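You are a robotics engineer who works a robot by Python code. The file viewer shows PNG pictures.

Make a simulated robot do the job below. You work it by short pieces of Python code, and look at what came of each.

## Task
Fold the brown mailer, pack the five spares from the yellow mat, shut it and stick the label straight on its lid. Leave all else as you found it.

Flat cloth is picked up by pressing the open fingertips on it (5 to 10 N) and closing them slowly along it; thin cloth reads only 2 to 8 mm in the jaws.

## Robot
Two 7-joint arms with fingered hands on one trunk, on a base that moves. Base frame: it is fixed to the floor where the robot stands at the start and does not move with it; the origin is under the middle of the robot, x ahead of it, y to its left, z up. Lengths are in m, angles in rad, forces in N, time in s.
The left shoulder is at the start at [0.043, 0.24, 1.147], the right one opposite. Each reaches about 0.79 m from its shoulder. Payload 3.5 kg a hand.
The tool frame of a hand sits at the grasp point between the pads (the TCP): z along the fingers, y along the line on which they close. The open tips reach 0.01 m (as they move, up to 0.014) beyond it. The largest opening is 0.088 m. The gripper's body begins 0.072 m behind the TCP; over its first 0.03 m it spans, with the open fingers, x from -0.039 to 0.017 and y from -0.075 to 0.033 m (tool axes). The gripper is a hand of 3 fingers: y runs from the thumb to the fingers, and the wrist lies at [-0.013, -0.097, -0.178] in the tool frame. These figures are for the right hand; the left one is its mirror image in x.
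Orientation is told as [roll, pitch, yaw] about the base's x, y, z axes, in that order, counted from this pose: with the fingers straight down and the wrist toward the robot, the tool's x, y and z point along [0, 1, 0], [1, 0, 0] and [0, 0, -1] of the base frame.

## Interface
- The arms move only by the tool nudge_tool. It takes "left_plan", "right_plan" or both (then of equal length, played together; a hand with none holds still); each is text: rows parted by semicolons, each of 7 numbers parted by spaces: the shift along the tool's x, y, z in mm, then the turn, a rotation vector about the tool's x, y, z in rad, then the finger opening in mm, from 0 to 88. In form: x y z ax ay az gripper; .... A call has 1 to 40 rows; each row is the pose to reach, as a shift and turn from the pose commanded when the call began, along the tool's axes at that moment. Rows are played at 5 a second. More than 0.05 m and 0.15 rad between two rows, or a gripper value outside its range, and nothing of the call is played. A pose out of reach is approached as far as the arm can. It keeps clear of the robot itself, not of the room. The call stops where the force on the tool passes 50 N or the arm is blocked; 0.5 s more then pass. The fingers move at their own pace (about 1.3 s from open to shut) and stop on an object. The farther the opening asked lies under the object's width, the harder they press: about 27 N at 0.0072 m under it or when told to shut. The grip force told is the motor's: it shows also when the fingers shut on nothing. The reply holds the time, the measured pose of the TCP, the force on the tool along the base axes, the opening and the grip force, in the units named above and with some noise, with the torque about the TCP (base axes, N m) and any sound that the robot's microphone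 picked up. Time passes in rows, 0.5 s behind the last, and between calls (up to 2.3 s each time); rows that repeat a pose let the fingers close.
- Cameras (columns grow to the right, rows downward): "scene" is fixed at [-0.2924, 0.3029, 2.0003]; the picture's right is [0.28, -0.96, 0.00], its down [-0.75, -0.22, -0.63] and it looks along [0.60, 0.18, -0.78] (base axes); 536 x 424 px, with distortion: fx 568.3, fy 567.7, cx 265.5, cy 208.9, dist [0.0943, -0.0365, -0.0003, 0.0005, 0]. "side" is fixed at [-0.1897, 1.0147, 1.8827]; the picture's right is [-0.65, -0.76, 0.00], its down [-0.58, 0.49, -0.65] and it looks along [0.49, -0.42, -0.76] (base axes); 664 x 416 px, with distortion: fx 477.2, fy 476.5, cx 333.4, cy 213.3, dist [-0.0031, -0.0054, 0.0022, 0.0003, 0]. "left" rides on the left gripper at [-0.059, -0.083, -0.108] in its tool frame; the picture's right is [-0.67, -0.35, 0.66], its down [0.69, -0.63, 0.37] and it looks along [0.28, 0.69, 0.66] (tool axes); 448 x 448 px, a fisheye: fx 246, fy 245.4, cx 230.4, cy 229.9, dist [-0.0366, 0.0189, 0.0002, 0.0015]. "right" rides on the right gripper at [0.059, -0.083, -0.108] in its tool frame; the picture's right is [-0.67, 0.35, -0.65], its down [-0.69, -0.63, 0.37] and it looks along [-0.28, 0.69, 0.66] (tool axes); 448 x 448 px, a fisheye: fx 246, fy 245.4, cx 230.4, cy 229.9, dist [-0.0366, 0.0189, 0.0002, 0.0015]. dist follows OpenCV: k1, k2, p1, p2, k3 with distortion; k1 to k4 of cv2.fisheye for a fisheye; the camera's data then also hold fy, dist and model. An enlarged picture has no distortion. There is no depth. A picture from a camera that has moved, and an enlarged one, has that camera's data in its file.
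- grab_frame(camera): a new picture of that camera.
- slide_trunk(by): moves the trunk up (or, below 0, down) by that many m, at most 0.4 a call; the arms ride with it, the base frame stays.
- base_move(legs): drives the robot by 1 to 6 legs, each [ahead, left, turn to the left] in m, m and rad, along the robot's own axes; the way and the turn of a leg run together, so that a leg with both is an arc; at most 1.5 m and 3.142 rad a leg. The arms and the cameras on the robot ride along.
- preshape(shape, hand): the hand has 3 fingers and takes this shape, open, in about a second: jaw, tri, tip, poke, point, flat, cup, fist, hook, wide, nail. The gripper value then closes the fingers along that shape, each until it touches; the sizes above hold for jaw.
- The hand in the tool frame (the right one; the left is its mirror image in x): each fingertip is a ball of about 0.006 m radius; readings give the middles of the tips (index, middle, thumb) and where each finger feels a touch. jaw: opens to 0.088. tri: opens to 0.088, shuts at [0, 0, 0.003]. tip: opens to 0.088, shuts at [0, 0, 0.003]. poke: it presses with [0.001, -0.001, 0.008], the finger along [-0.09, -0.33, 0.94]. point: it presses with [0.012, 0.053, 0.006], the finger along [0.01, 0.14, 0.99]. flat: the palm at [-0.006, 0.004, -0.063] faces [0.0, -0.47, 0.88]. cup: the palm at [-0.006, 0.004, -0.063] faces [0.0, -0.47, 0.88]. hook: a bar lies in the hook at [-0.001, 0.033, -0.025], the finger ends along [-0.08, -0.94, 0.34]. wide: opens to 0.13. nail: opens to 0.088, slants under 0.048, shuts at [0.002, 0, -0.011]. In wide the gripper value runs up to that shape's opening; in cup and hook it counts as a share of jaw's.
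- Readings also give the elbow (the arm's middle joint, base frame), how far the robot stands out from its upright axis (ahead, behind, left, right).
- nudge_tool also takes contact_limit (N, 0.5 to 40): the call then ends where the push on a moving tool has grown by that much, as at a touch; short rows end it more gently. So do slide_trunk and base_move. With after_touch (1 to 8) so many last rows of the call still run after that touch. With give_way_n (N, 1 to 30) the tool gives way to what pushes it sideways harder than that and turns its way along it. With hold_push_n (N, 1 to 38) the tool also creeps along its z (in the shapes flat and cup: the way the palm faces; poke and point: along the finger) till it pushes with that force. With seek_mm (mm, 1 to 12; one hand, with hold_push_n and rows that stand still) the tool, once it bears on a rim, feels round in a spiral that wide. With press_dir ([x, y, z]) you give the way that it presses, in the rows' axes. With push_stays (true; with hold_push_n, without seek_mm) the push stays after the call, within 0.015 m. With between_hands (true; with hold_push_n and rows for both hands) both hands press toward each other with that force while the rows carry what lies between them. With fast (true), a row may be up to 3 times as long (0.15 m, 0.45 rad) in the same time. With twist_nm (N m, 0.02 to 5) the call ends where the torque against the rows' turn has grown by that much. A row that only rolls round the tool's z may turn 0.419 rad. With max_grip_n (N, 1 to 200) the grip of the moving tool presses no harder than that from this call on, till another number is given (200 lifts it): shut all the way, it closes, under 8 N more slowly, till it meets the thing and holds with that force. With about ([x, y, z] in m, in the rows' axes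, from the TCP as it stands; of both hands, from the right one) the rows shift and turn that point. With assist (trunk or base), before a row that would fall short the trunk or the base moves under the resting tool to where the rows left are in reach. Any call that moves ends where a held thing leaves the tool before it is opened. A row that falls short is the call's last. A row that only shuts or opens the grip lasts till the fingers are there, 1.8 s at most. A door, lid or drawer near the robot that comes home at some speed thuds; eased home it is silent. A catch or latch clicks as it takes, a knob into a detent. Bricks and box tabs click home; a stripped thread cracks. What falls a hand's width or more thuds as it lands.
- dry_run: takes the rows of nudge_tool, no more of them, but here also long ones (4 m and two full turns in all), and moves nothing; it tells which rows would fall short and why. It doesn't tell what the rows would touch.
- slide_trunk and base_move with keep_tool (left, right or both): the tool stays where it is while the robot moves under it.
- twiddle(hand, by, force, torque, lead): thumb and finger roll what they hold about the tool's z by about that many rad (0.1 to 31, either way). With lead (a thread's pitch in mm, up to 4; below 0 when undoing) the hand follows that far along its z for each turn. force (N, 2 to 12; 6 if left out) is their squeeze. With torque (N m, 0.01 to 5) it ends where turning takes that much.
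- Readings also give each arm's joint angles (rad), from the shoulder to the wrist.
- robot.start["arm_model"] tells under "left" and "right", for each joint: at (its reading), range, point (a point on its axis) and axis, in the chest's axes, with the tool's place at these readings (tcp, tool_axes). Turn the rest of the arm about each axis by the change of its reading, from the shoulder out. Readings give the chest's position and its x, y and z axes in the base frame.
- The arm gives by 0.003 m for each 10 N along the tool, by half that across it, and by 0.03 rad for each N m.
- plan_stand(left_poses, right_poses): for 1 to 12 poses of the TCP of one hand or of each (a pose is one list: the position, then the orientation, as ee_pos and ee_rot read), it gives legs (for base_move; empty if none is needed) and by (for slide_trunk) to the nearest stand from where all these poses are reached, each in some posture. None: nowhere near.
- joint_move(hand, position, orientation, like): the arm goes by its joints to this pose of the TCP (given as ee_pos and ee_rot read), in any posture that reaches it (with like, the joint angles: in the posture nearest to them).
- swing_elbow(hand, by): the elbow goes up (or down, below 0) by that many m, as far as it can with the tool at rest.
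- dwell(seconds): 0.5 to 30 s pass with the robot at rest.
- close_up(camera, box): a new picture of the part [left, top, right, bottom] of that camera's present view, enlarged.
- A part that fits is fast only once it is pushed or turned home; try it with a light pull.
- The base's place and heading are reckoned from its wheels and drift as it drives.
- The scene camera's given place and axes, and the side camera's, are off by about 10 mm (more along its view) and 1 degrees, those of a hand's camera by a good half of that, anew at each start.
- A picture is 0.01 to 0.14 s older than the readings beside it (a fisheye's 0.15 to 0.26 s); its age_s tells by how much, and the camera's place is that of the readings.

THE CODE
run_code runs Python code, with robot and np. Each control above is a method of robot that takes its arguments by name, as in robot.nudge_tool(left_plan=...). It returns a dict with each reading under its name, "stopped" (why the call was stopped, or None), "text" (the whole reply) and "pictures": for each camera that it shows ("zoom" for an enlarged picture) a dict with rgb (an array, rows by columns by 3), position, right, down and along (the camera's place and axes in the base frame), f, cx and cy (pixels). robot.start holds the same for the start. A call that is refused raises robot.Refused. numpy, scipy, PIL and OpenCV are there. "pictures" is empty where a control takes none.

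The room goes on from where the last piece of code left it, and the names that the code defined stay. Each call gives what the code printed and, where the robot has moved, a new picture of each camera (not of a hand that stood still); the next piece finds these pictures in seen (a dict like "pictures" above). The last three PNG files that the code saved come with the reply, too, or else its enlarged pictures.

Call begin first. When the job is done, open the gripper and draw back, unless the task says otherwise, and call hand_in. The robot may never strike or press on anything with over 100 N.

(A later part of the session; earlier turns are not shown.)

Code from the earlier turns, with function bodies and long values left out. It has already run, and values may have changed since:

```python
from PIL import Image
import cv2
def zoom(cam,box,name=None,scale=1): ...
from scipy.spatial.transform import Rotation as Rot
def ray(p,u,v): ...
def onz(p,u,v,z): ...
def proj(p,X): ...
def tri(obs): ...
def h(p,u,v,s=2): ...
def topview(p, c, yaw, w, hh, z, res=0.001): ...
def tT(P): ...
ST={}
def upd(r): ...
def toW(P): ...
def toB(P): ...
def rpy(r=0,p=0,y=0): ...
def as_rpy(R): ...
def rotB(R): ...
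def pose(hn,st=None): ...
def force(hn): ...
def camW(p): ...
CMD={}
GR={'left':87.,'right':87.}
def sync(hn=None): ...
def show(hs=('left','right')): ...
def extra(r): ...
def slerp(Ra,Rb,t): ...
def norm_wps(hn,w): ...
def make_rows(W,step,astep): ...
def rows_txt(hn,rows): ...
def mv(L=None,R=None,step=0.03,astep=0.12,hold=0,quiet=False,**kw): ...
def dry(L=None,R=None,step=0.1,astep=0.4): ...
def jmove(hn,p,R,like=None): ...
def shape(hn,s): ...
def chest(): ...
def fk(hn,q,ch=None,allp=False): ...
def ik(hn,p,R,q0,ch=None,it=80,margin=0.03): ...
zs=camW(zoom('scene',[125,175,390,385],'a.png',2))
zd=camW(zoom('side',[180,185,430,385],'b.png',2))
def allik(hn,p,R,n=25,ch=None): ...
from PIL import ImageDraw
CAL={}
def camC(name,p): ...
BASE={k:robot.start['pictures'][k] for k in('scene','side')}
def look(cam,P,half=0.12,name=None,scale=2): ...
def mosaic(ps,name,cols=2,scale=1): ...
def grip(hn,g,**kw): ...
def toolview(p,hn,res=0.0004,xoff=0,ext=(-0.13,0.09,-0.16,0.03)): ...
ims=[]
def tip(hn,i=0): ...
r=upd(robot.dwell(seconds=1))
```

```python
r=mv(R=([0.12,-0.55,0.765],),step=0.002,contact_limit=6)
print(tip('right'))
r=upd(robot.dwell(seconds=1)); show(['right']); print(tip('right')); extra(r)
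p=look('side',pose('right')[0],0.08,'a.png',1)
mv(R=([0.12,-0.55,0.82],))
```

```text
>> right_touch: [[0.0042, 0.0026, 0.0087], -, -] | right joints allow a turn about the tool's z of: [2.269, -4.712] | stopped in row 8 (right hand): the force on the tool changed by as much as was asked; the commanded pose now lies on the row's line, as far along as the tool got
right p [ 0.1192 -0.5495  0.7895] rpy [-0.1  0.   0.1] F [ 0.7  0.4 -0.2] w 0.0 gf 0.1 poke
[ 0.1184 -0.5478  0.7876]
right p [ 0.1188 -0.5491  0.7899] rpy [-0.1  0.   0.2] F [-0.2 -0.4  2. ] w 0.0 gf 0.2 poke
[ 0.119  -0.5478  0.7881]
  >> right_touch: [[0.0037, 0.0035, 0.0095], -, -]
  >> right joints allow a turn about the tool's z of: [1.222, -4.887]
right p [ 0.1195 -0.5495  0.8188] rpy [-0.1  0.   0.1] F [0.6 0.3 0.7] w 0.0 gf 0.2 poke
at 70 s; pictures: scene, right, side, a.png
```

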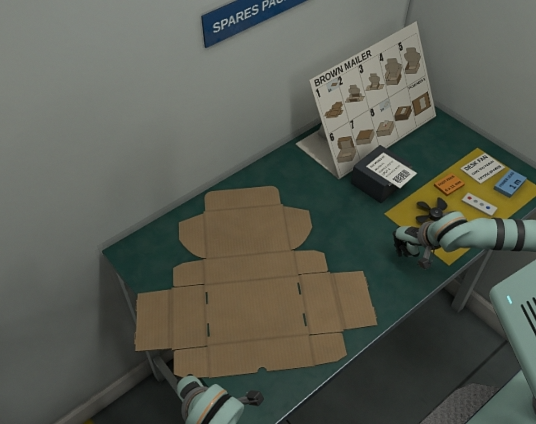

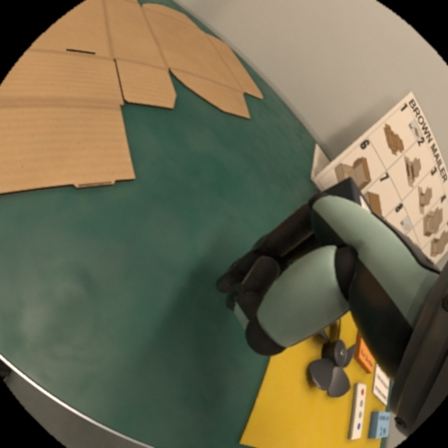

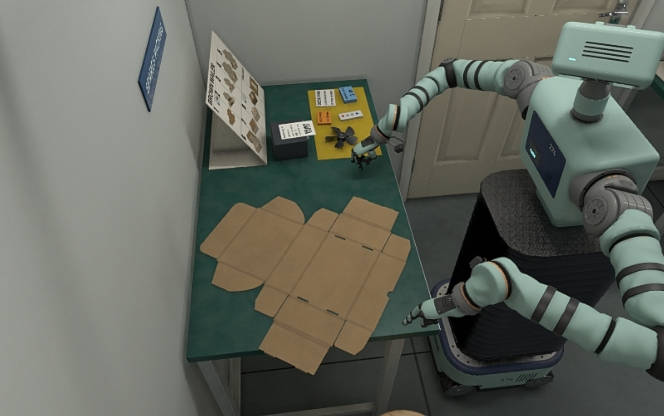

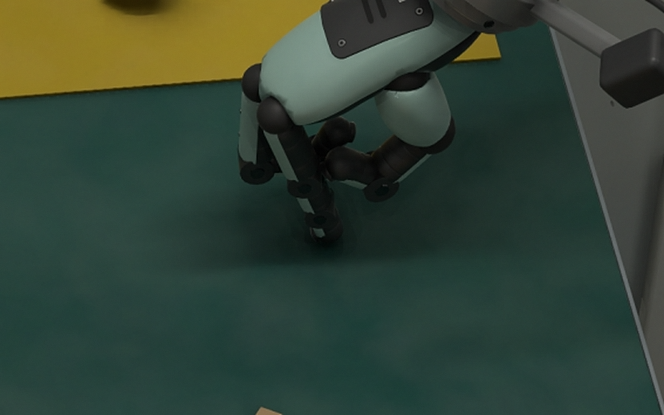

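```python
ZT=0.780
shape('right','jaw'); shape('left','jaw'); grip('right',87); grip('left',87)
OBS=[]
def grab(hn):
    p=robot.grab_frame(camera=hn)['pictures'][hn]
    return p
def rec(hn):
    upd(robot.dwell(seconds=0.5))
    p=camW(grab(hn)); p['name']=hn; p['tool']=pose(hn); OBS.append(p); return p
for P,o in [([0.1,-0.45,0.95],(0,10,0)),([0.15,-0.38,0.9],(0,20,-30)),([0.15,-0.3,0.98],(10,20,25)),([0.25,-0.42,0.92],(-10,0,20))]:
    mv(R=(P,rpy(*o)),quiet=True); rec('right')
mv(R=([0.05,-0.6,0.98],rpy(0,0,0)),quiet=True)
for P,o in [([0.1,0.0,0.95],(0,10,0)),([0.12,-0.1,0.9],(0,20,30)),([0.15,-0.1,0.98],(-10,20,-25)),([0.25,-0.02,0.92],(10,0,-20))]:
    mv(L=(P,rpy(*o)),quiet=True); rec('left')
mv(L=([0.05,0.12,0.98],rpy(0,0,0)))
mosaic(OBS,'a.png',4)
def topv(p,c,yaw,w,hh,z,res=0.001): return topview(p,c,yaw,w,hh,z,res)
Image.fromarray(topv(zd,(0.31,-0.25),np.radians(-33),0.66,0.66,0.783,0.0005)).save('b.png')
```

```text
>> left joints allow a turn about the tool's z of: [1.745, -1.222]
left p [0.0484 0.12   0.9813] rpy [-0.4 -0.1 -0.1] F [ 0.7  0.8 -0.4] w 0.0825 gf 0.0 jaw
at 100 s; pictures: scene, right, left, side, a.png, b.png
```

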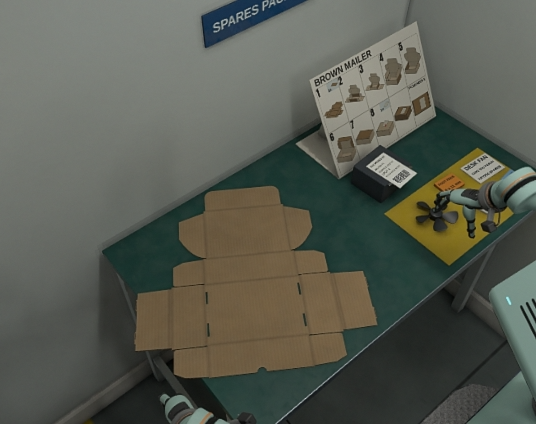

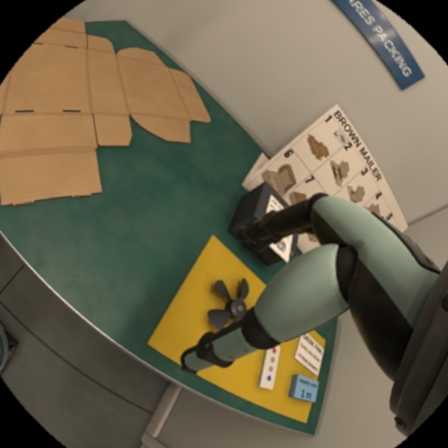

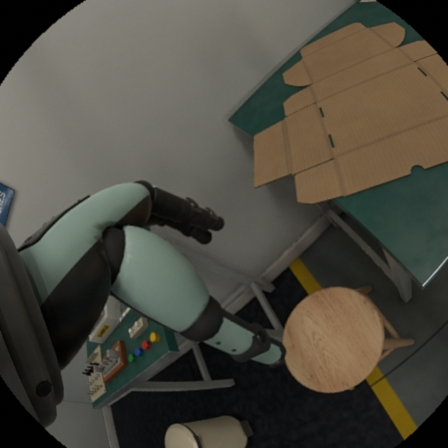

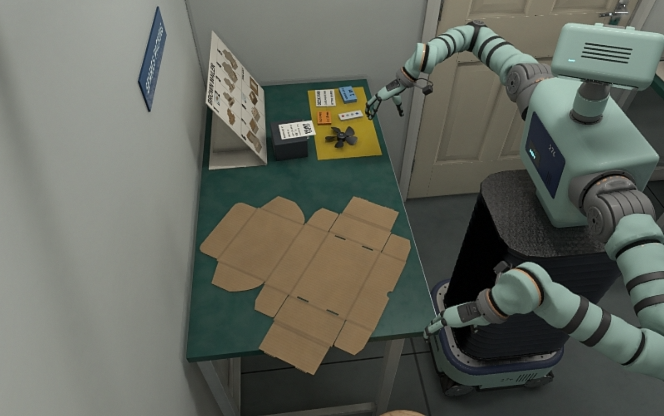

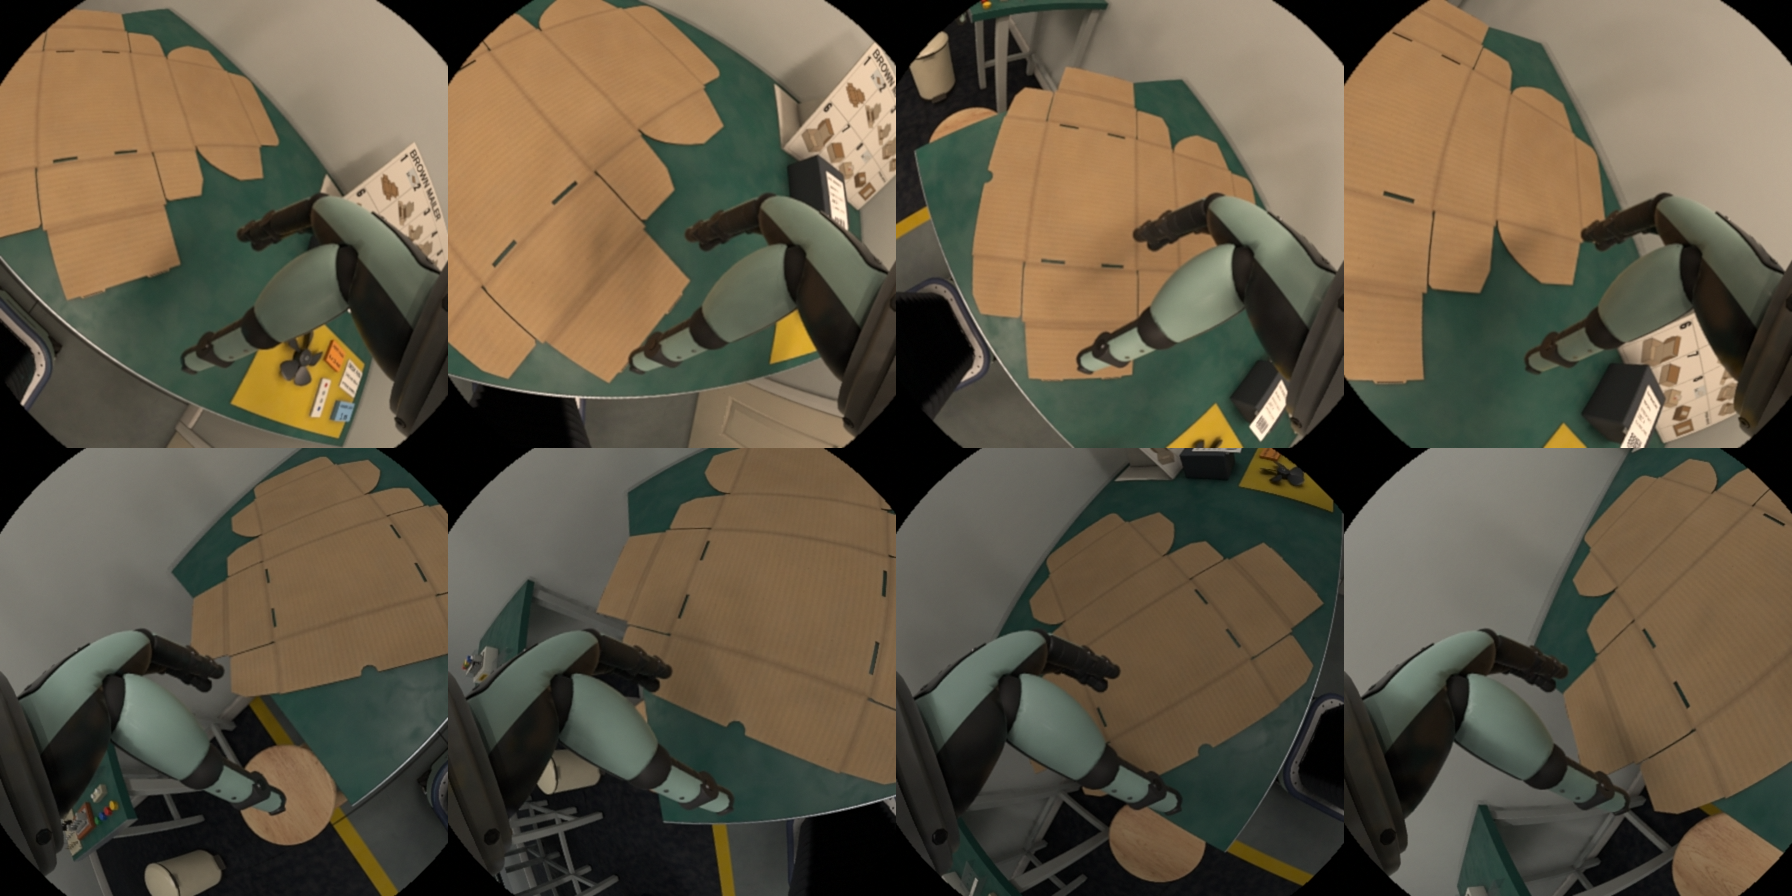

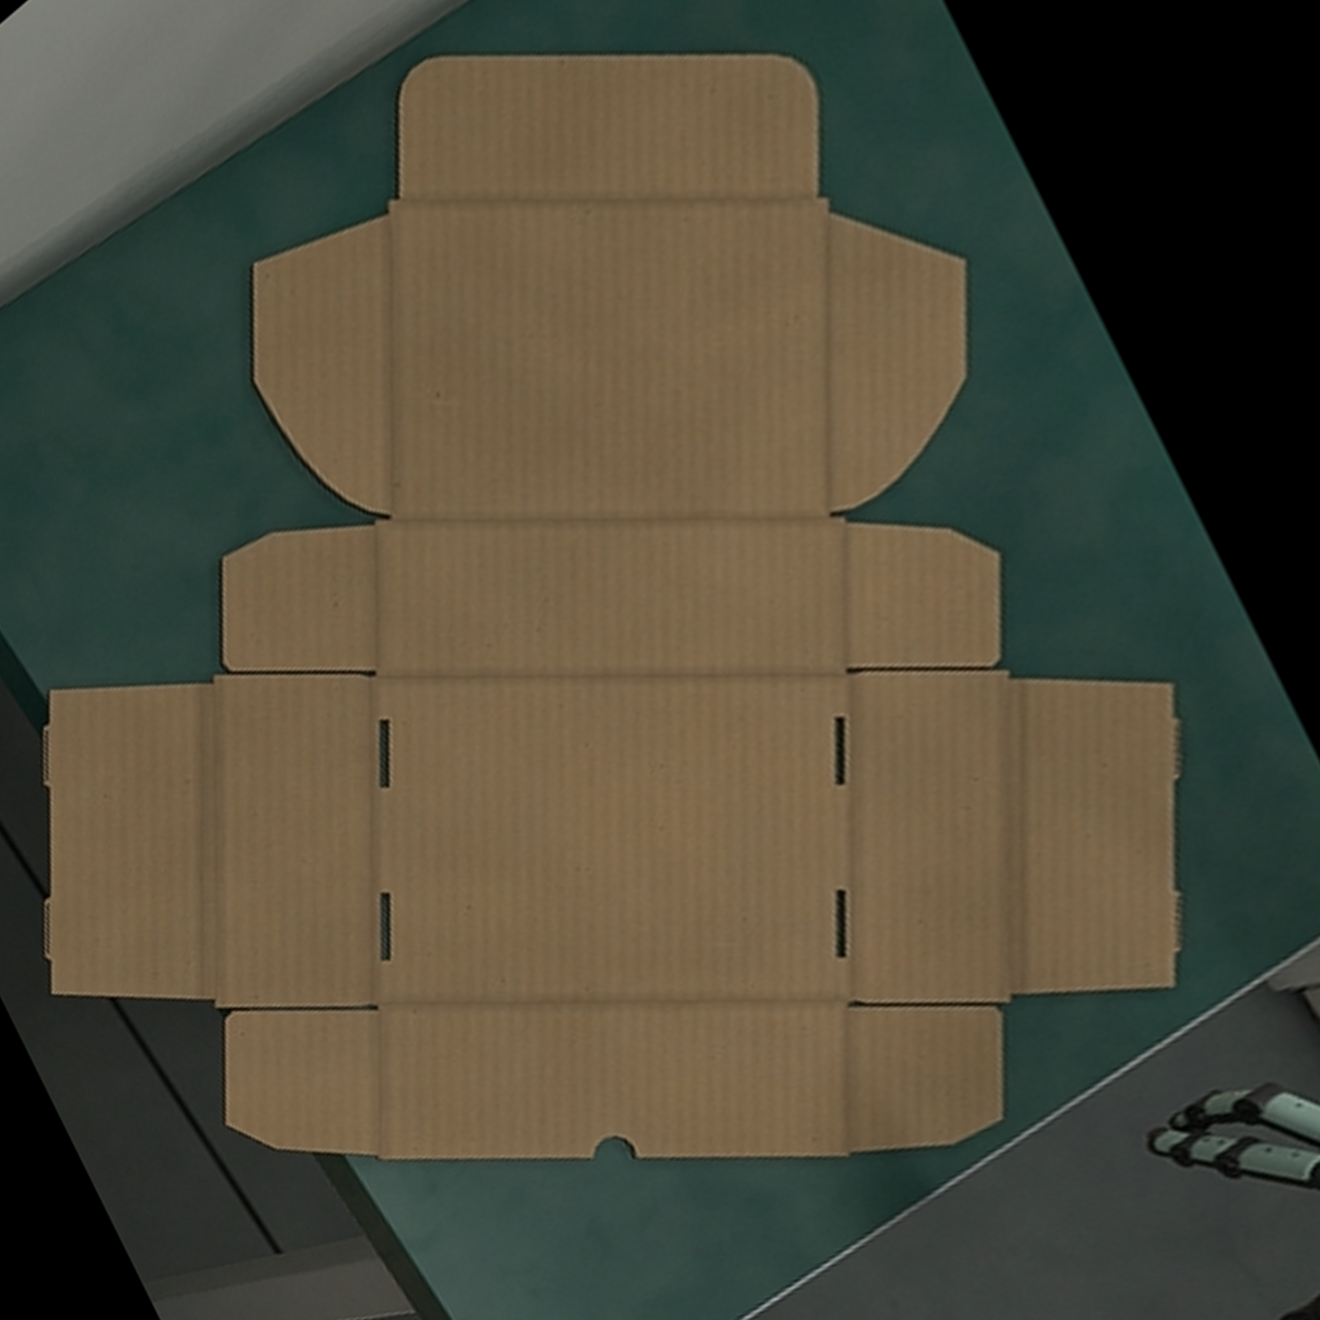

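```python
from scipy.optimize import least_squares
from scipy.ndimage import map_coordinates,gaussian_filter
half=[((392,0),(392,80)),((368,105),(325,105)),((311,116),(290.5,174)),((285,178.5),(234,178.5)),((157.5,125),(154.3,166)),((152,174),(144,191)),((138,195),(92,195)),((78.3,210),(76.2,277)),((72,281),(60,281)),((22,281),(0,281)),((-72,281),(-60,281)),((-22,281),(0,281)),((-78.3,210),(-76.2,277)),((-138,195),(-92,195)),((-152,174),(-144,191)),((-157.5,125),(-154.3,166)),((-159,15),(-159,114))]
SP=[];SN=[];SI=[]
for i,(a,b) in enumerate(half):
    for s in(1,-1):
        A=np.array(a)*[1,s]/1000.;B=np.array(b)*[1,s]/1000.
        n=max(2,int(np.linalg.norm(B-A)/0.007));t=(B-A)/np.linalg.norm(B-A);nn=np.array([-t[1],t[0]])
        m=(A+B)/2
        ctr=np.array([0.24,0]) if i<4 else np.array([0.12,0.14*s]) if i<7 else np.array([0,0.2*s]) if i<13 else np.array([-0.12,0.14*s])
        if (m-ctr)@nn<0: nn=-nn
        for k in range(n): SP.append(A+(B-A)*k/(n-1));SN.append(nn);SI.append(i)
SP=np.array(SP);SN=np.array(SN);SI=np.array(SI)
def brown(rgb):
    f=rgb.astype(float); return f[...,0]-0.5*f[...,1]-0.5*f[...,2]
def blankpts(bp,P2,z=0.7825):
    c,s=np.cos(bp[2]),np.sin(bp[2]); return np.c_[bp[0]+P2[:,0]*c-P2[:,1]*s,bp[1]+P2[:,0]*s+P2[:,1]*c,np.full(len(P2),z)]
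def applycal(p,x):
    q=dict(p);dR=Rot.from_rotvec(x[:3]).as_matrix();dt=x[3:6]
    if 'tool' in p: Rt=p['tool'][1];dR=Rt@dR@Rt.T;dt=Rt@dt
    q['position']=p['position']+dt
    for k in('right','down','along'): q[k]=dR@p[k]
    return q
def findedges(p,bp,rng_):
    B=brown(p['rgb']); ts=np.linspace(-rng_,rng_,41); out=[]
    X=blankpts(bp,(SP[:,None,:]+ts[None,:,None]*SN[:,None,:]).reshape(-1,2)); uv=proj(p,X).reshape(len(SP),41,2)
    V=map_coordinates(B,[uv[...,1],uv[...,0]],order=1,cval=np.nan)
    G=map_coordinates(p['rgb'][...,1].astype(float)-p['rgb'][...,0],[uv[...,1],uv[...,0]],order=1,cval=np.nan)
    for i in range(len(SP)):
        v=V[i]
        if np.isnan(v).any(): continue
        a,b=v[:3].mean(),v[-3:].mean()
        if a<22 or G[i,-3:].mean()<14 or G[i,-3:].mean()>42 or p['rgb'][int(uv[i,-1,1]),int(uv[i,-1,0]),1]>115: continue
        th=(a+b)/2;k=np.where((v[:-1]>=th)&(v[1:]<th))[0]
        if len(k)!=1: continue
        k=k[0];t=(v[k]-th)/(v[k]-v[k+1]);out.append((i,*(uv[i,k]*(1-t)+uv[i,k+1]*t)))
    return np.array(out)
zs['name']='scene';zd['name']='side'
ALL=OBS+[zs,zd];names=['scene','side','left','right']
def rays(p,uv):
    return np.array([ray(p,u,v)[1] for u,v in uv])
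def unp(x): return x[:3],{n:x[3+6*i:9+6*i] for i,n in enumerate(names)},x[27:]
yaw0=np.radians(-33.0+0.3)
c0=np.array([0.31,-0.25])+(-(839-660)*0.0005)*np.array([np.cos(np.radians(-33)),np.sin(np.radians(-33))])+(-(612-660)*0.0005)*np.array([-np.sin(np.radians(-33)),np.cos(np.radians(-33))])
x=np.zeros(27+len(half));x[:3]=[*c0,yaw0];print(x[:3])
# rough start for the scene camera
Pa=onz(*h(zs,324,440),0.7825);Pb=blankpts(x[:3],np.array([[0.082,0.1185]]))[0];print(Pa,Pb);x[6:8]=(Pb-Pa)[:2]
for it,rg in enumerate([0.02,0.012,0.008,0.006]):
    bp,cal,off=unp(x);D=[]
    for p in ALL:
        e=findedges(applycal(p,cal[p['name']]),bp,rg)
        D.append((e[:,0].astype(int),rays(p,e[:,1:])))
    def res(x,sep=False):
        bp,cal,off=unp(x);o=[]
        for p,(idx,d) in zip(ALL,D):
            cx=cal[p['name']];dR=Rot.from_rotvec(cx[:3]).as_matrix();dt=cx[3:]
            if 'tool' in p: Rt=p['tool'][1];dR=Rt@dR@Rt.T;dt=Rt@dt
            dd=d@dR.T;oo=p['position']+dt;X=oo+dd*((0.7825-oo[2])/dd[:,2])[:,None]
            c,s=np.cos(bp[2]),np.sin(bp[2]);Y=(X[:,:2]-bp[:2])@np.array([[c,-s],[s,c]])
            o.append((((Y-SP[idx])*SN[idx]).sum(1)-off[SI[idx]])/0.001)
        if sep: return o
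        for n in names: o+= [cal[n][:3]/0.012*2,cal[n][3:]/(0.006 if n in('left','right') else 0.015)*2]
        o.append(off/0.001*2)
        return np.concatenate(o)
    x=least_squares(res,x,loss='soft_l1',x_scale=0.01).x
    print(it,[(len(o),round(float(np.median(abs(o))),2)) for o in res(x,True)])
bp,cal,off=unp(x);print(bp,np.degrees(bp[2]));print({k:(np.degrees(v[:3]).round(2),v[3:]) for k,v in cal.items()});print(off*1000)
```

```text
[ 0.248  -0.1811 -0.5707]
[ 0.3598 -0.1361  0.7825] [ 0.381  -0.1257  0.7825]
0 [(111, 0.29), (77, 0.49), (81, 0.58), (93, 0.33), (109, 0.44), (57, 0.43), (113, 0.4), (89, 0.27), (145, 0.11), (161, 0.15)]
1 [(116, 0.25), (89, 0.43), (88, 0.54), (94, 0.28), (116, 0.41), (63, 0.4), (115, 0.38), (95, 0.28), (155, 0.1), (167, 0.17)]
2 [(103, 0.21), (92, 0.33), (91, 0.53), (95, 0.25), (89, 0.44), (64, 0.4), (113, 0.31), (95, 0.23), (156, 0.08), (168, 0.14)]
3 [(70, 0.18), (87, 0.27), (70, 0.42), (75, 0.18), (71, 0.39), (56, 0.47), (80, 0.34), (73, 0.16), (158, 0.1), (169, 0.1)]
[ 0.2456 -0.1819 -0.5693] -32.62109156648234
{'scene': (array([-0.28, -0.74,  0.84]), array([-0.0033,  0.0042, -0.0087])), 'side': (array([-0.02,  0.11,  0.  ]), array([-0.0005,  0.0004, -0.0001])), 'left': (array([-0.  , -0.32,  0.57]), array([0.0012, 0.0027, 0.0015])), 'right': (array([0.1 , 0.32, 0.19]), array([ 0.0052,  0.006 , -0.0016]))}
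[-0.0846  0.2599 -0.0213  0.2228  0.1992  0.2243  0.2421  0.5852  0.7061  0.5592  0.5187  0.391   0.2668 -0.1    -0.0787  0.0384  0.9551]
at 100 s; pictures: none, as the robot has not moved
```

```python
for n in names: CAL[n]=(Rot.from_rotvec(cal[n][:3]).as_matrix(),cal[n][3:].copy())
BP=bp.copy()
def gridview(p,c,w,hh,z,res=0.001,yaw=0,g=0.05):
    im=Image.fromarray(topview(p,c,yaw,w,hh,z,res));d=ImageDraw.Draw(im,'RGBA')
    if yaw==0:
        for X in np.arange(np.ceil((c[0]-hh/2)/g)*g,c[0]+hh/2,g):
            v=im.height/2-(X-c[0])/res;d.line([0,v,im.width,v],fill=(255,255,255,60));d.text((2,v),'%.2f'%X,fill='white')
        for Y in np.arange(np.ceil((c[1]-w/2)/g)*g,c[1]+w/2,g):
            u=im.width/2-(Y-c[1])/res;d.line([u,0,u,im.height],fill=(255,255,255,60));d.text((u,2),'%.2f'%Y,fill='white')
    return im
pa=camC('side',zoom('side',[170,60,460,390]));pb=camC('scene',robot.grab_frame(camera='scene')['pictures']['scene'])
gridview(pa,(0.32,-0.53),1.3,0.8,0.78).save('a.png');gridview(pb,(0.32,-0.53),1.3,0.8,0.78).save('b.png')
```

```text
at 100 s; pictures: a.png, b.png
```

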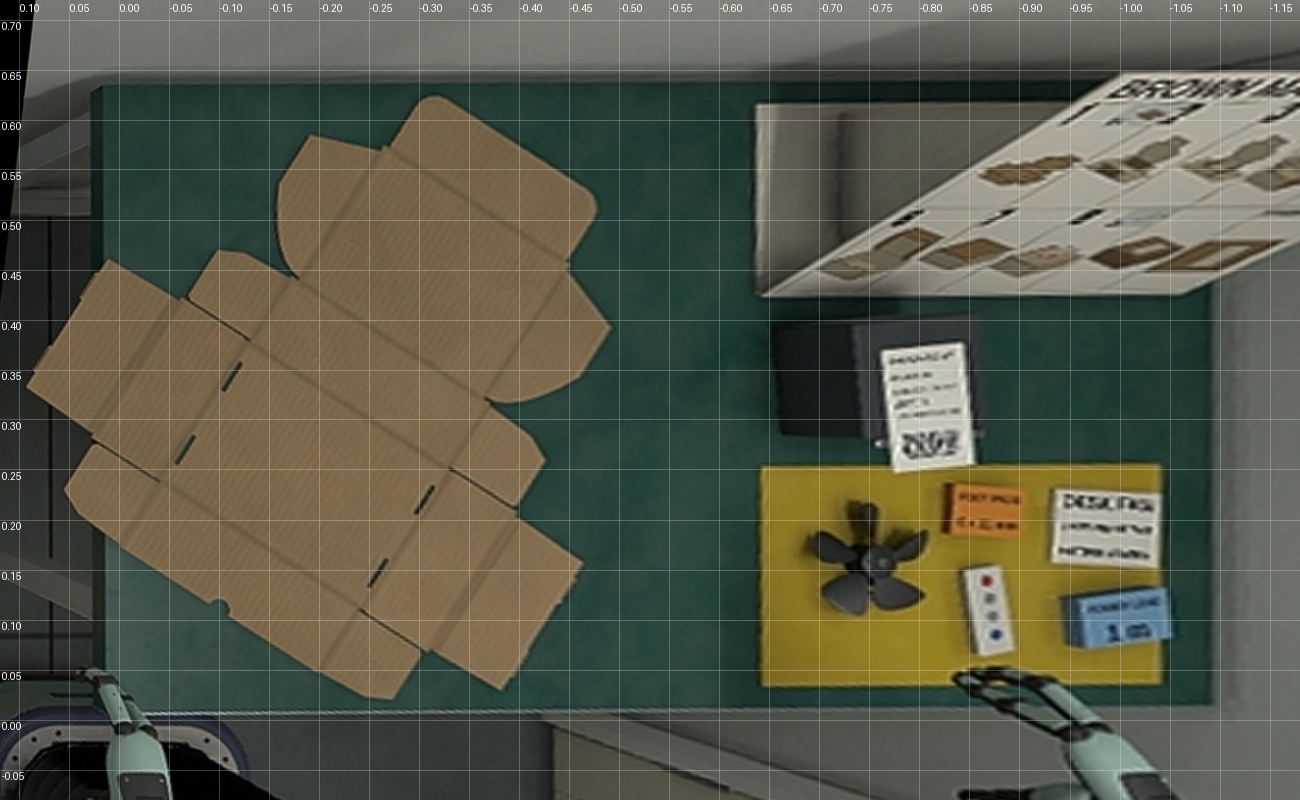

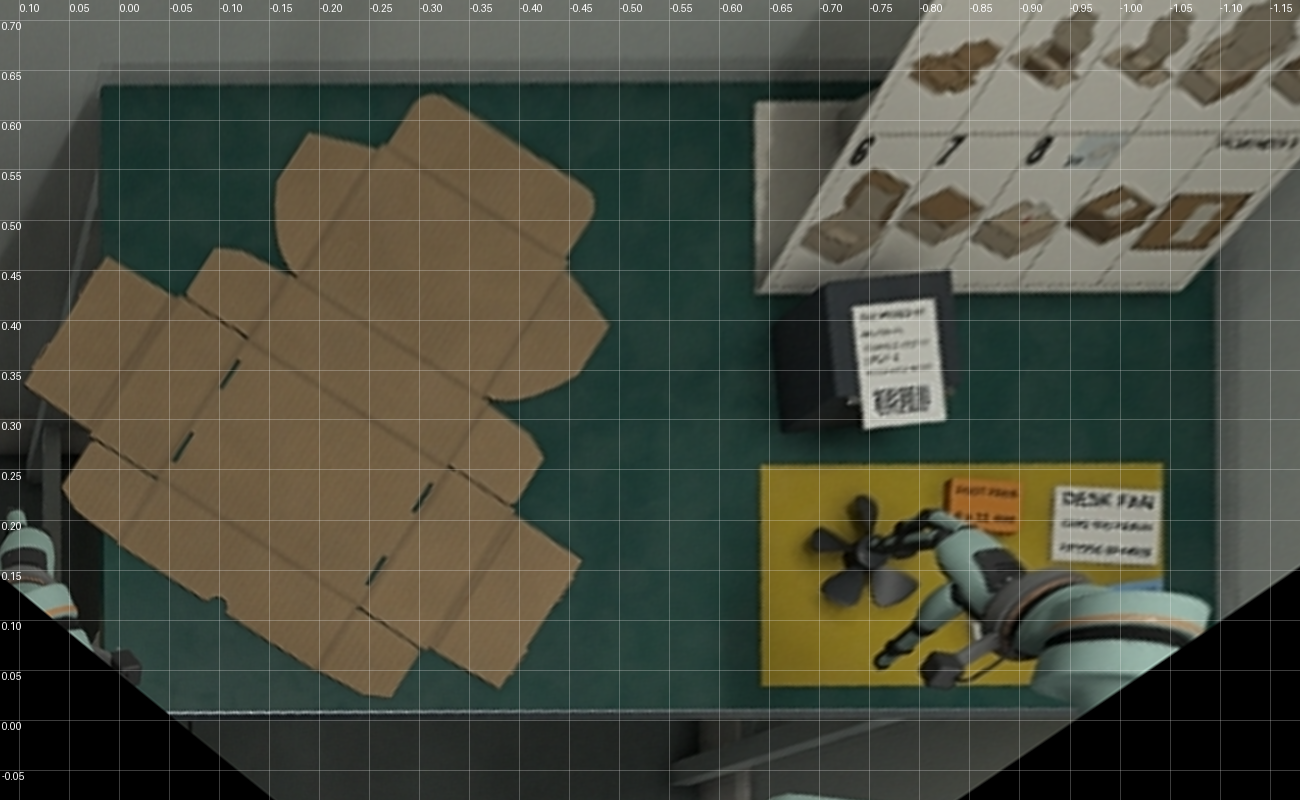

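```python
def bw(P,bp=None):
    bp=BP if bp is None else bp; c,s=np.cos(bp[2]),np.sin(bp[2])
    return np.array([bp[0]+P[0]*c-P[1]*s,bp[1]+P[0]*s+P[1]*c,ZT+(P[2] if len(P)>2 else 0)])
shape('left','poke');shape('right','poke')
cl=(-0.03,0.15);cr=(-0.03,-0.15)
mv(L=(bw((*cl,0.06)),rpy(0,0,0)),R=(bw((*cr,0.06)),rpy(0,0,0)))
mv(L=(bw((*cl,0.018)),),R=(bw((*cr,0.018)),),step=0.015)
r=mv(L=(None,),R=(None,),hold=10,hold_push_n=4)
print(tip('left'),tip('right'))
```

```text
>> left joints allow a turn about the tool's z of: [1.047, -1.222] | right joints allow a turn about the tool's z of: [1.047, -2.967]
left p [ 0.2999 -0.0393  0.8389] rpy [-0.2  0.2 -0.1] F [ 0.3  1.  -0.4] w 0.0001 gf 0.0 poke
right p [ 0.1385 -0.2905  0.8417] rpy [ 0.2 -0.1  0.5] F [ 0.7 -0.5  0.3] w 0.0 gf 0.1 poke
  >> left joints allow a turn about the tool's z of: [0.873, -1.047] | right joints allow a turn about the tool's z of: [1.222, -2.618]
left p [ 0.3022 -0.0402  0.7978] rpy [-0.3  0.2 -0.1] F [-0.3  1.3 -0.4] w 0.0001 gf 0.0 poke
right p [ 0.1397 -0.2908  0.8001] rpy [ 0.2 -0.1  0.5] F [-0.4  0.1 -0.5] w 0.0 gf 0.1 poke
  >> left_touch: [[-0.004, 0.0029, 0.0093], -, -] | right_touch: [[0.0035, 0.0044, 0.0088], -, -] | left joints allow a turn about the tool's z of: [0.873, -1.047] | right joints allow a turn about the tool's z of: [1.222, -2.618]
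left p [ 0.2986 -0.0412  0.7926] rpy [-0.3  0.1 -0.2] F [ 2.  -0.3  3.2] w 0.0001 gf 0.0 poke
right p [ 0.1355 -0.2919  0.7916] rpy [ 0.2 -0.2  0.4] F [ 0.8 -0.9  4.9] w 0.0 gf 0.0 poke
[ 0.2984 -0.0436  0.7895] [ 0.1367 -0.29    0.7887]
at 110 s; pictures: scene, right, left, side
```

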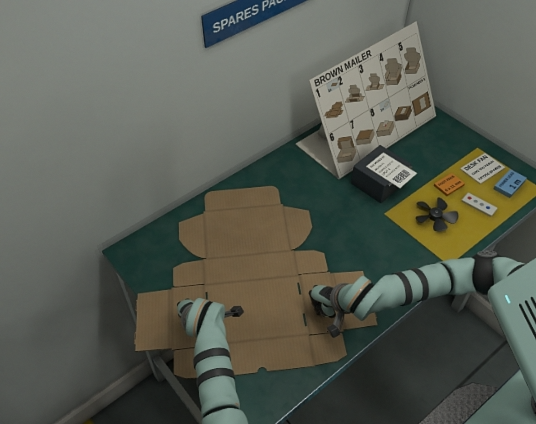

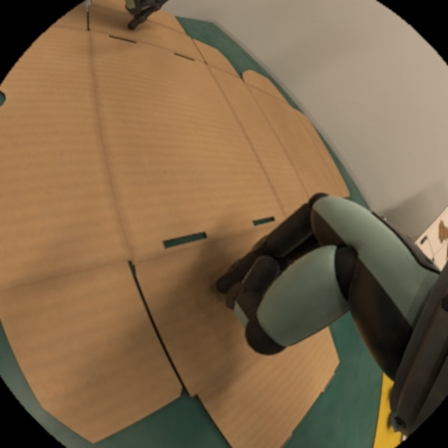

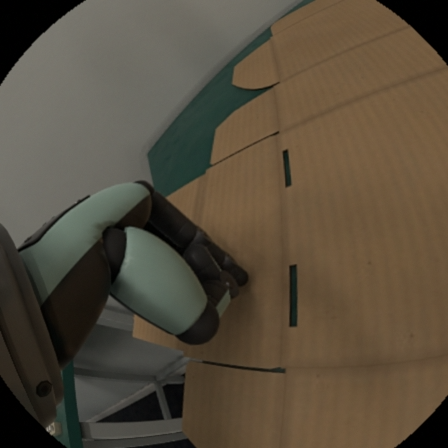

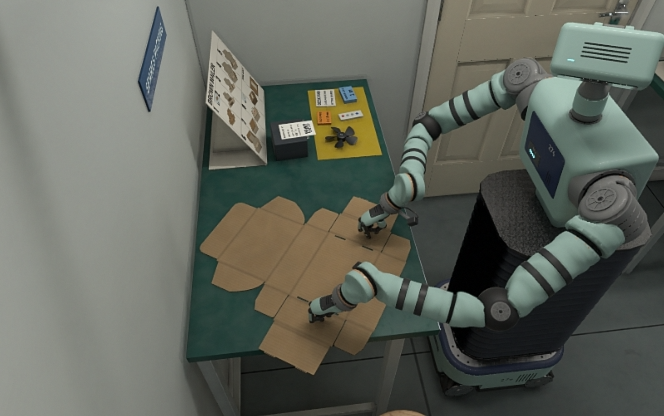

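```python
def tobl(P,bp=None):
    bp=BP if bp is None else bp; c,s=np.cos(bp[2]),np.sin(bp[2]);d=np.array(P)[:2]-bp[:2]
    return np.array([d[0]*c+d[1]*s,-d[0]*s+d[1]*c,P[2]-ZT])
def drag(tgt,n=20,F=4,**kw):
    global BP
    a=tobl(CMD['left'][0]);b=tobl(CMD['right'][0]);Ls=[];Rs=[]
    for t in np.linspace(0,1,n+1)[1:]:
        q=BP+(np.array(tgt)-BP)*t;Ls.append((bw(a,q),));Rs.append((bw(b,q),))
    r=mv(L=Ls,R=Rs,hold_push_n=F,**kw); BP=np.array(tgt,float); return r
drag([0.205,-0.225,np.radians(-18)],15)
```

```text
>> left_touch: [[-0.0039, 0.0021, 0.0088], -, -] | right_touch: [[0.0046, 0.0039, 0.0097], -, -] | left joints allow a turn about the tool's z of: [1.745, -1.92] | right joints allow a turn about the tool's z of: [1.396, -5.061]
left p [ 0.2204 -0.0747  0.7912] rpy [-0.3  0.2 -0.2] F [0.3 0.8 2.5] w 0.0001 gf 0.1 poke
right p [ 0.1271 -0.3588  0.7918] rpy [ 0.2 -0.2  0.4] F [1.3 2.2 3.2] w 0.0 gf 0.1 poke
at 113 s; pictures: scene, right, left, side
```

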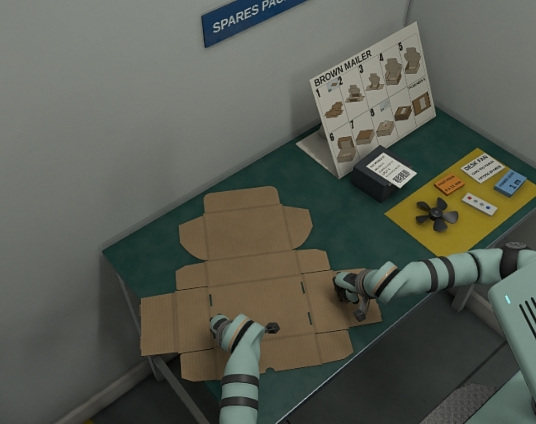

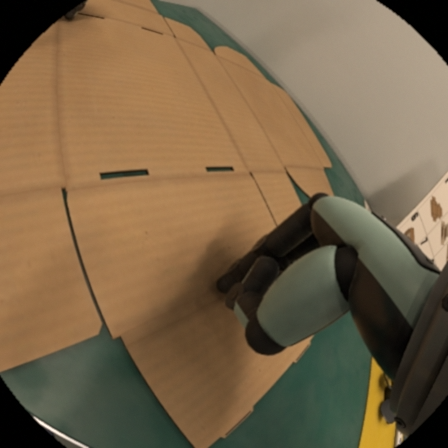

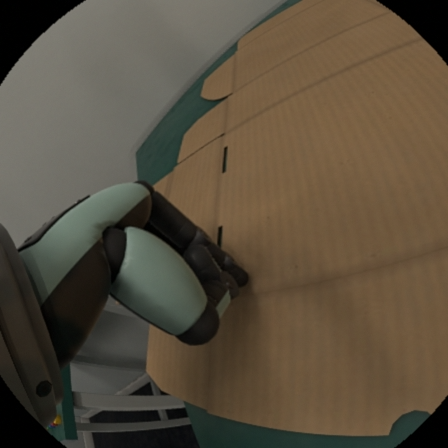

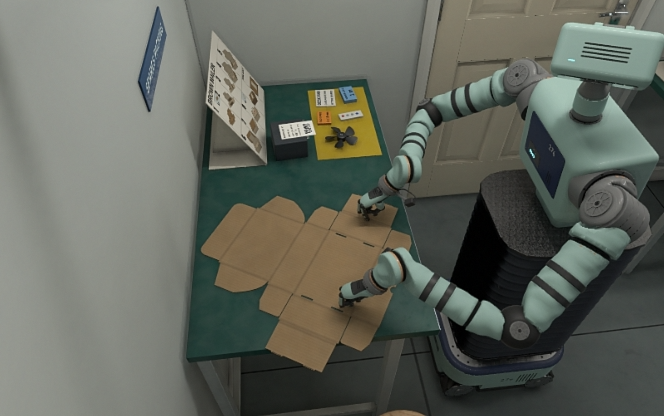

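```python
def up(hs,dz=0.04,**kw):
    a={('L' if k=='left' else 'R'):(pose(k)[0]+[0,0,dz],) for k in hs}; return mv(**a,quiet=True,**kw)
def fixed(cam):
    return camC(cam,robot.grab_frame(camera=cam)['pictures'][cam])
def fitblank(bp0,ps=None,rgs=(0.03,0.02,0.012,0.008,0.006),use=None,verbose=True):
    bp=np.array(bp0,float)
    if ps is None: ps=[look(c,bw((0.1,0,0),bp),0.33) for c in('side','scene')]
    for rg in rgs:
        XS=[];ID=[]
        for p in ps:
            e=findedges(p,bp,rg)
            if len(e)==0: continue
            for i,u,v in e:
                if use is None or SI[int(i)] in use: XS.append(onz(p,u,v,0.7825)[:2]);ID.append(int(i))
        XS=np.array(XS);ID=np.array(ID)
        def rs(b):
            c,s=np.cos(b[2]),np.sin(b[2]);Y=(XS-b[:2])@np.array([[c,-s],[s,c]]);return (((Y-SP[ID])*SN[ID]).sum(1)-off[SI[ID]])*1000
        bp=least_squares(rs,bp,loss='cauchy',f_scale=max(1,rg*150),x_scale=0.01).x
    if verbose: print('blank',bp[:2],np.degrees(bp[2]).round(2),len(ID),np.median(abs(rs(bp))).round(2))
    return bp
up(['left','right'])
BP=fitblank([0.235,-0.19,np.radians(-31)])
shape('left','point');shape('right','point')
def tipto(hn,P,R,i=0,t=None):
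    t=np.array(ST[hn+'_fingertips'][i]) if t is None else np.array(t)
    return (np.array(P,float)-R@t,R)
Rp=rpy(0,-10,0)
cl=(0.03,0.15);cr=(0.03,-0.15)
mv(L=tipto('left',bw((*cl,0.04)),Rp),R=tipto('right',bw((*cr,0.04)),Rp))
mv(L=tipto('left',bw((*cl,0.013)),Rp),R=tipto('right',bw((*cr,0.013)),Rp),step=0.015)
r=mv(L=(None,),R=(None,),hold=10,hold_push_n=4)
print(tip('left'),tip('right'))
drag(BP+[-0.02,-0.02,np.radians(5)],10)
print(BP); BP=fitblank(BP)
```

```text
blank [ 0.2374 -0.1895] -30.39 287 0.17
  >> left joints allow a turn about the tool's z of: [1.396, -1.571] | right joints allow a turn about the tool's z of: [1.396, -1.222]
left p [ 0.288  -0.0645  0.8103] rpy [ -0.2 -10.   -0.2] F [-1.   0.6  0.4] w 0.0001 gf 0.1 point
right p [ 0.1344 -0.3458  0.8086] rpy [ 0.2 -9.8 -0.1] F [-0.7  0.6 -0.7] w 0.0805 gf 0.1 point
  >> left joints allow a turn about the tool's z of: [1.396, -1.396] | right joints allow a turn about the tool's z of: [1.396, -1.222]
left p [ 0.2874 -0.0658  0.7847] rpy [ -0.2 -10.1  -0.2] F [ 0.6  0.4 -0.8] w 0.0001 gf 0.1 point
right p [ 0.1355 -0.347   0.7827] rpy [ 0.2 -9.8 -0.1] F [0.1 0.6 0.4] w 0.0805 gf 0.0 point
  >> left_touch: [[-0.0124, 0.0517, 0.004], -, -] | right_touch: [[0.0123, 0.052, 0.0039], -, -] | left joints allow a turn about the tool's z of: [1.222, -1.396] | right joints allow a turn about the tool's z of: [1.396, -1.222]
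left p [ 0.2904 -0.0651  0.7772] rpy [ -0.3 -10.4  -0.2] F [0.6 0.  2.7] w 0.0001 gf 0.1 point
right p [ 0.1378 -0.3471  0.7761] rpy [  0.3 -10.1  -0.1] F [-0.4 -0.1  3.4] w 0.0 gf 0.0 point
[ 0.342 -0.077  0.786] [ 0.1897 -0.3352  0.785 ]
  >> left_touch: [[-0.0124, 0.0542, 0.0023], -, -] | right_touch: [[0.0108, 0.0535, 0.0029], -, -] | left joints allow a turn about the tool's z of: [1.571, -1.745] | right joints allow a turn about the tool's z of: [1.571, -1.222]
left p [ 0.2623 -0.0815  0.7758] rpy [ -0.3 -11.1   0. ] F [3.7 1.5 8. ] w 0.0001 gf 0.0 point
right p [ 0.1348 -0.373   0.776 ] rpy [  0.4 -10.7   0.2] F [1.4 1.5 4.3] w 0.0 gf 0.2 point
[ 0.2174 -0.2095 -0.4431]
blank [ 0.2374 -0.1895] -30.39 281 0.17
at 125 s; pictures: scene, right, left, side, 121_zoom.png, 128_zoom.png, 129_zoom.png
```

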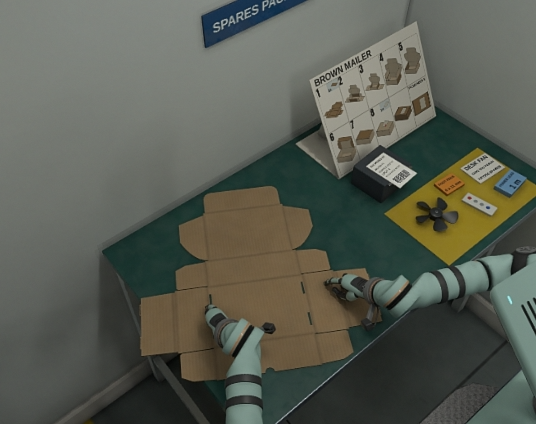

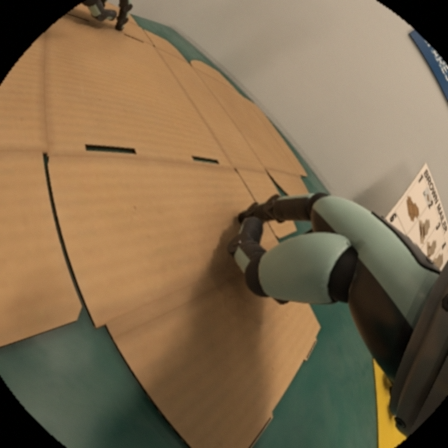

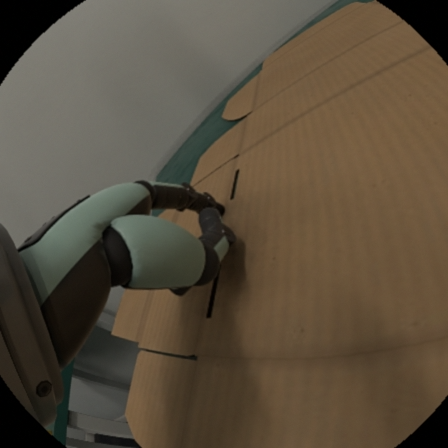

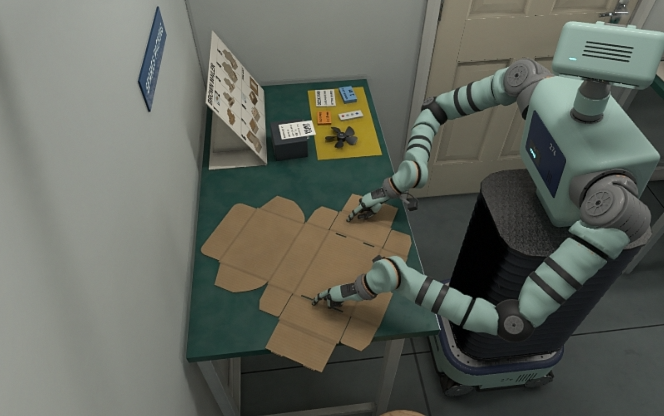

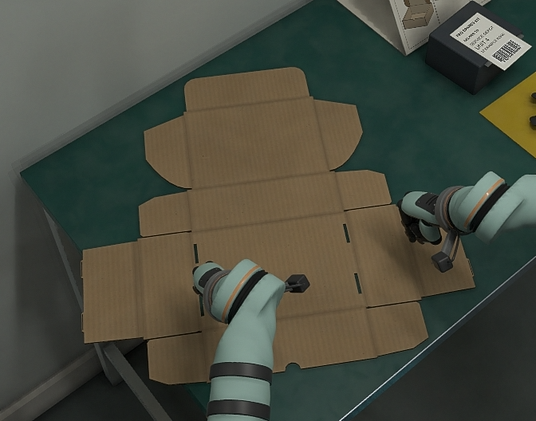

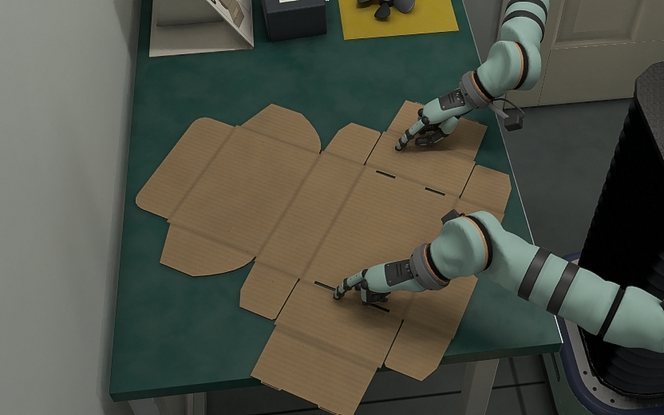

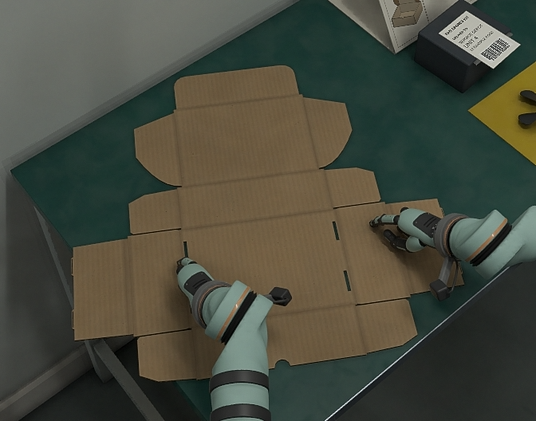

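```python
up(['left','right'],0.05)
cl=(0.094,0.208);cr=(-0.094,-0.208)
for pit in(-10,-25,-35):
    print(pit);dry(L=tipto('left',bw((*cl,0.006)),rpy(0,pit,0)))
dry(R=tipto('right',bw((*cr,0.006)),rpy(0,0,0)))
print(bw(cl),bw(cr))
```

```text
-10
every row is in reach
left fingertips at the last pose, as now bent (base frame): [[0.352, 0.751, 0.784], [0.299, 0.708, 0.821], [0.338, 0.725, 0.802]]
-25
every row is in reach
left fingertips at the last pose, as now bent (base frame): [[0.351, 0.751, 0.784], [0.295, 0.701, 0.803], [0.336, 0.721, 0.793]]
-35
every row is in reach
left fingertips at the last pose, as now bent (base frame): [[0.351, 0.751, 0.784], [0.294, 0.7, 0.79], [0.336, 0.72, 0.787]]
every row is in reach
right fingertips at the last pose, as now bent (base frame): [[0.365, 0.294, 0.785], [0.349, 0.234, 0.833], [0.348, 0.273, 0.807]]
[ 0.4237 -0.0576  0.78  ] [ 0.0511 -0.3214  0.78  ]
at 126 s; pictures: scene, right, left, side
```

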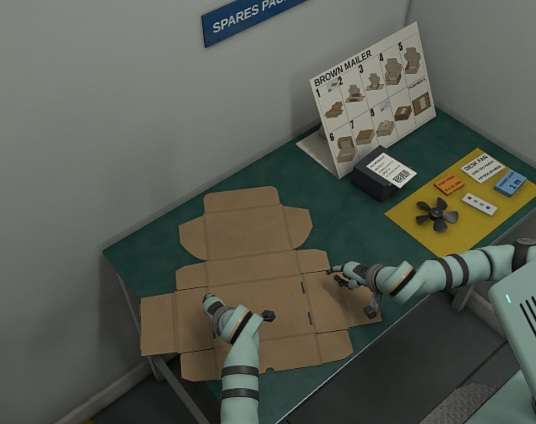

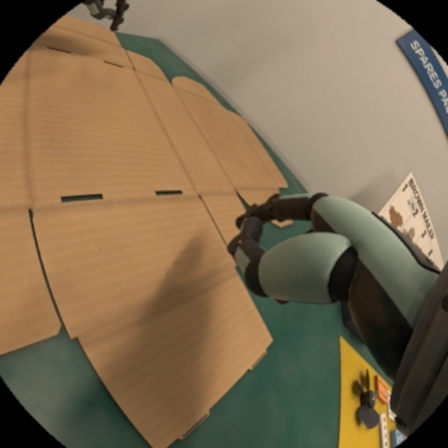

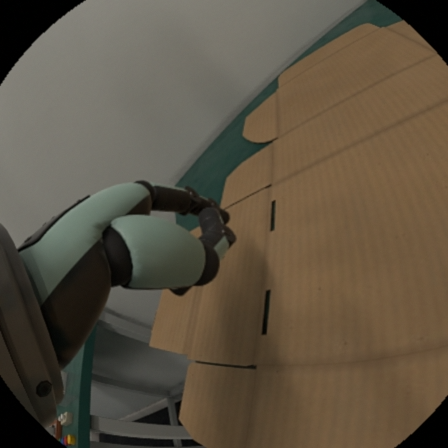

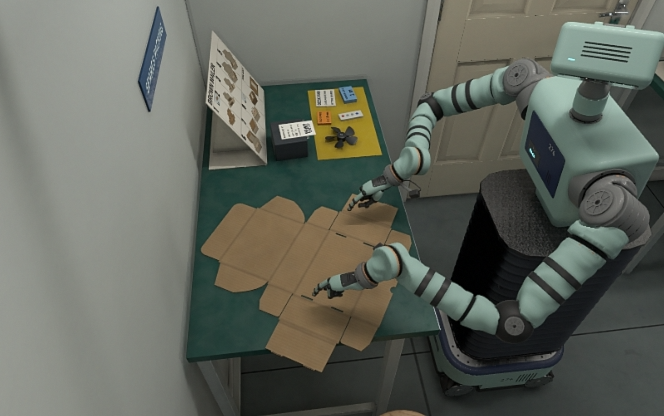

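```python
RL=rpy(0,-5,0);RR=rpy(0,0,0)
mv(L=tipto('left',bw((*cl,0.04)),RL),R=tipto('right',bw((*cr,0.04)),RR),quiet=True)
mv(L=tipto('left',bw((*cl,0.010)),RL),R=tipto('right',bw((*cr,0.010)),RR),step=0.015,quiet=True)
r=mv(L=(None,),R=(None,),hold=10,hold_push_n=1.5,press_dir=[0,0,1])
print(tobl(tip('left')),tobl(tip('right')))
def steer(tgt,cl,cr,n=15,F=1.5):
    global BP
    Ls=[];Rs=[];dl=CMD['left'][0]-tip('left');dr=CMD['right'][0]-tip('right');zl=tip('left')[2]-ZT;zr=tip('right')[2]-ZT
    for t in np.linspace(0,1,n+1):
        q=BP+(np.array(tgt)-BP)*t;Ls.append((bw((*cl,zl),q)+dl,));Rs.append((bw((*cr,zr),q)+dr,))
    r=mv(L=Ls,R=Rs,hold_push_n=F,press_dir=[0,0,1]); BP=np.array(tgt,float); return r
steer([0.21,-0.215,np.radians(-22)],(0.088,0.2025),(-0.088,-0.2025),12)
print(BP);BP=fitblank(BP)
Image.new('RGB',(8,8)).save('z.png')
```

```text
>> left hand out of reach, approached as far as the arm can: row 6 (row 6: the arm is stretched; short by 0.0 m and 0.0 rad) | left joints allow a turn about the tool's z of: [0.0, -0.175] | right joints allow a turn about the tool's z of: [0.873, -5.76]
left p [ 0.3691 -0.0476  0.7808] rpy [-0.1 -5.   0.2] F [-0.9  0.  -0.2] w 0.0001 gf 0.0 point
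right p [-0.004  -0.3341  0.7865] rpy [ 0.3 -0.3  0. ] F [-0.1  0.9  0.8] w 0.0 gf 0.0 point
[0.0928 0.206  0.006 ] [-0.0953 -0.2089  0.0069]
  >> left_touch: [[-0.011, 0.0528, 0.0051], -, -] | left hand out of reach, approached as far as the arm can: row 1 (row 1: joint 4 at its end (1 is at the shoulder); short by 0.002 m and 0.0 rad) | left joints allow a turn about the tool's z of: [0.175, -0.349] | right joints allow a turn about the tool's z of: [0.873, -5.585]
left p [ 0.3642 -0.0477  0.7803] rpy [-0.1 -5.   0.2] F [0.2 0.2 0.3] w 0.0001 gf 0.0 point
right p [ 0.0075 -0.3325  0.7856] rpy [ 0.4 -0.2 -0.2] F [-0.7 -0.9 -0.5] w 0.0 gf 0.0 point
[ 0.21  -0.215 -0.384]
blank [ 0.2374 -0.1896] -30.37 273 0.13
at 131 s; pictures: scene, right, left, side, z.png
```

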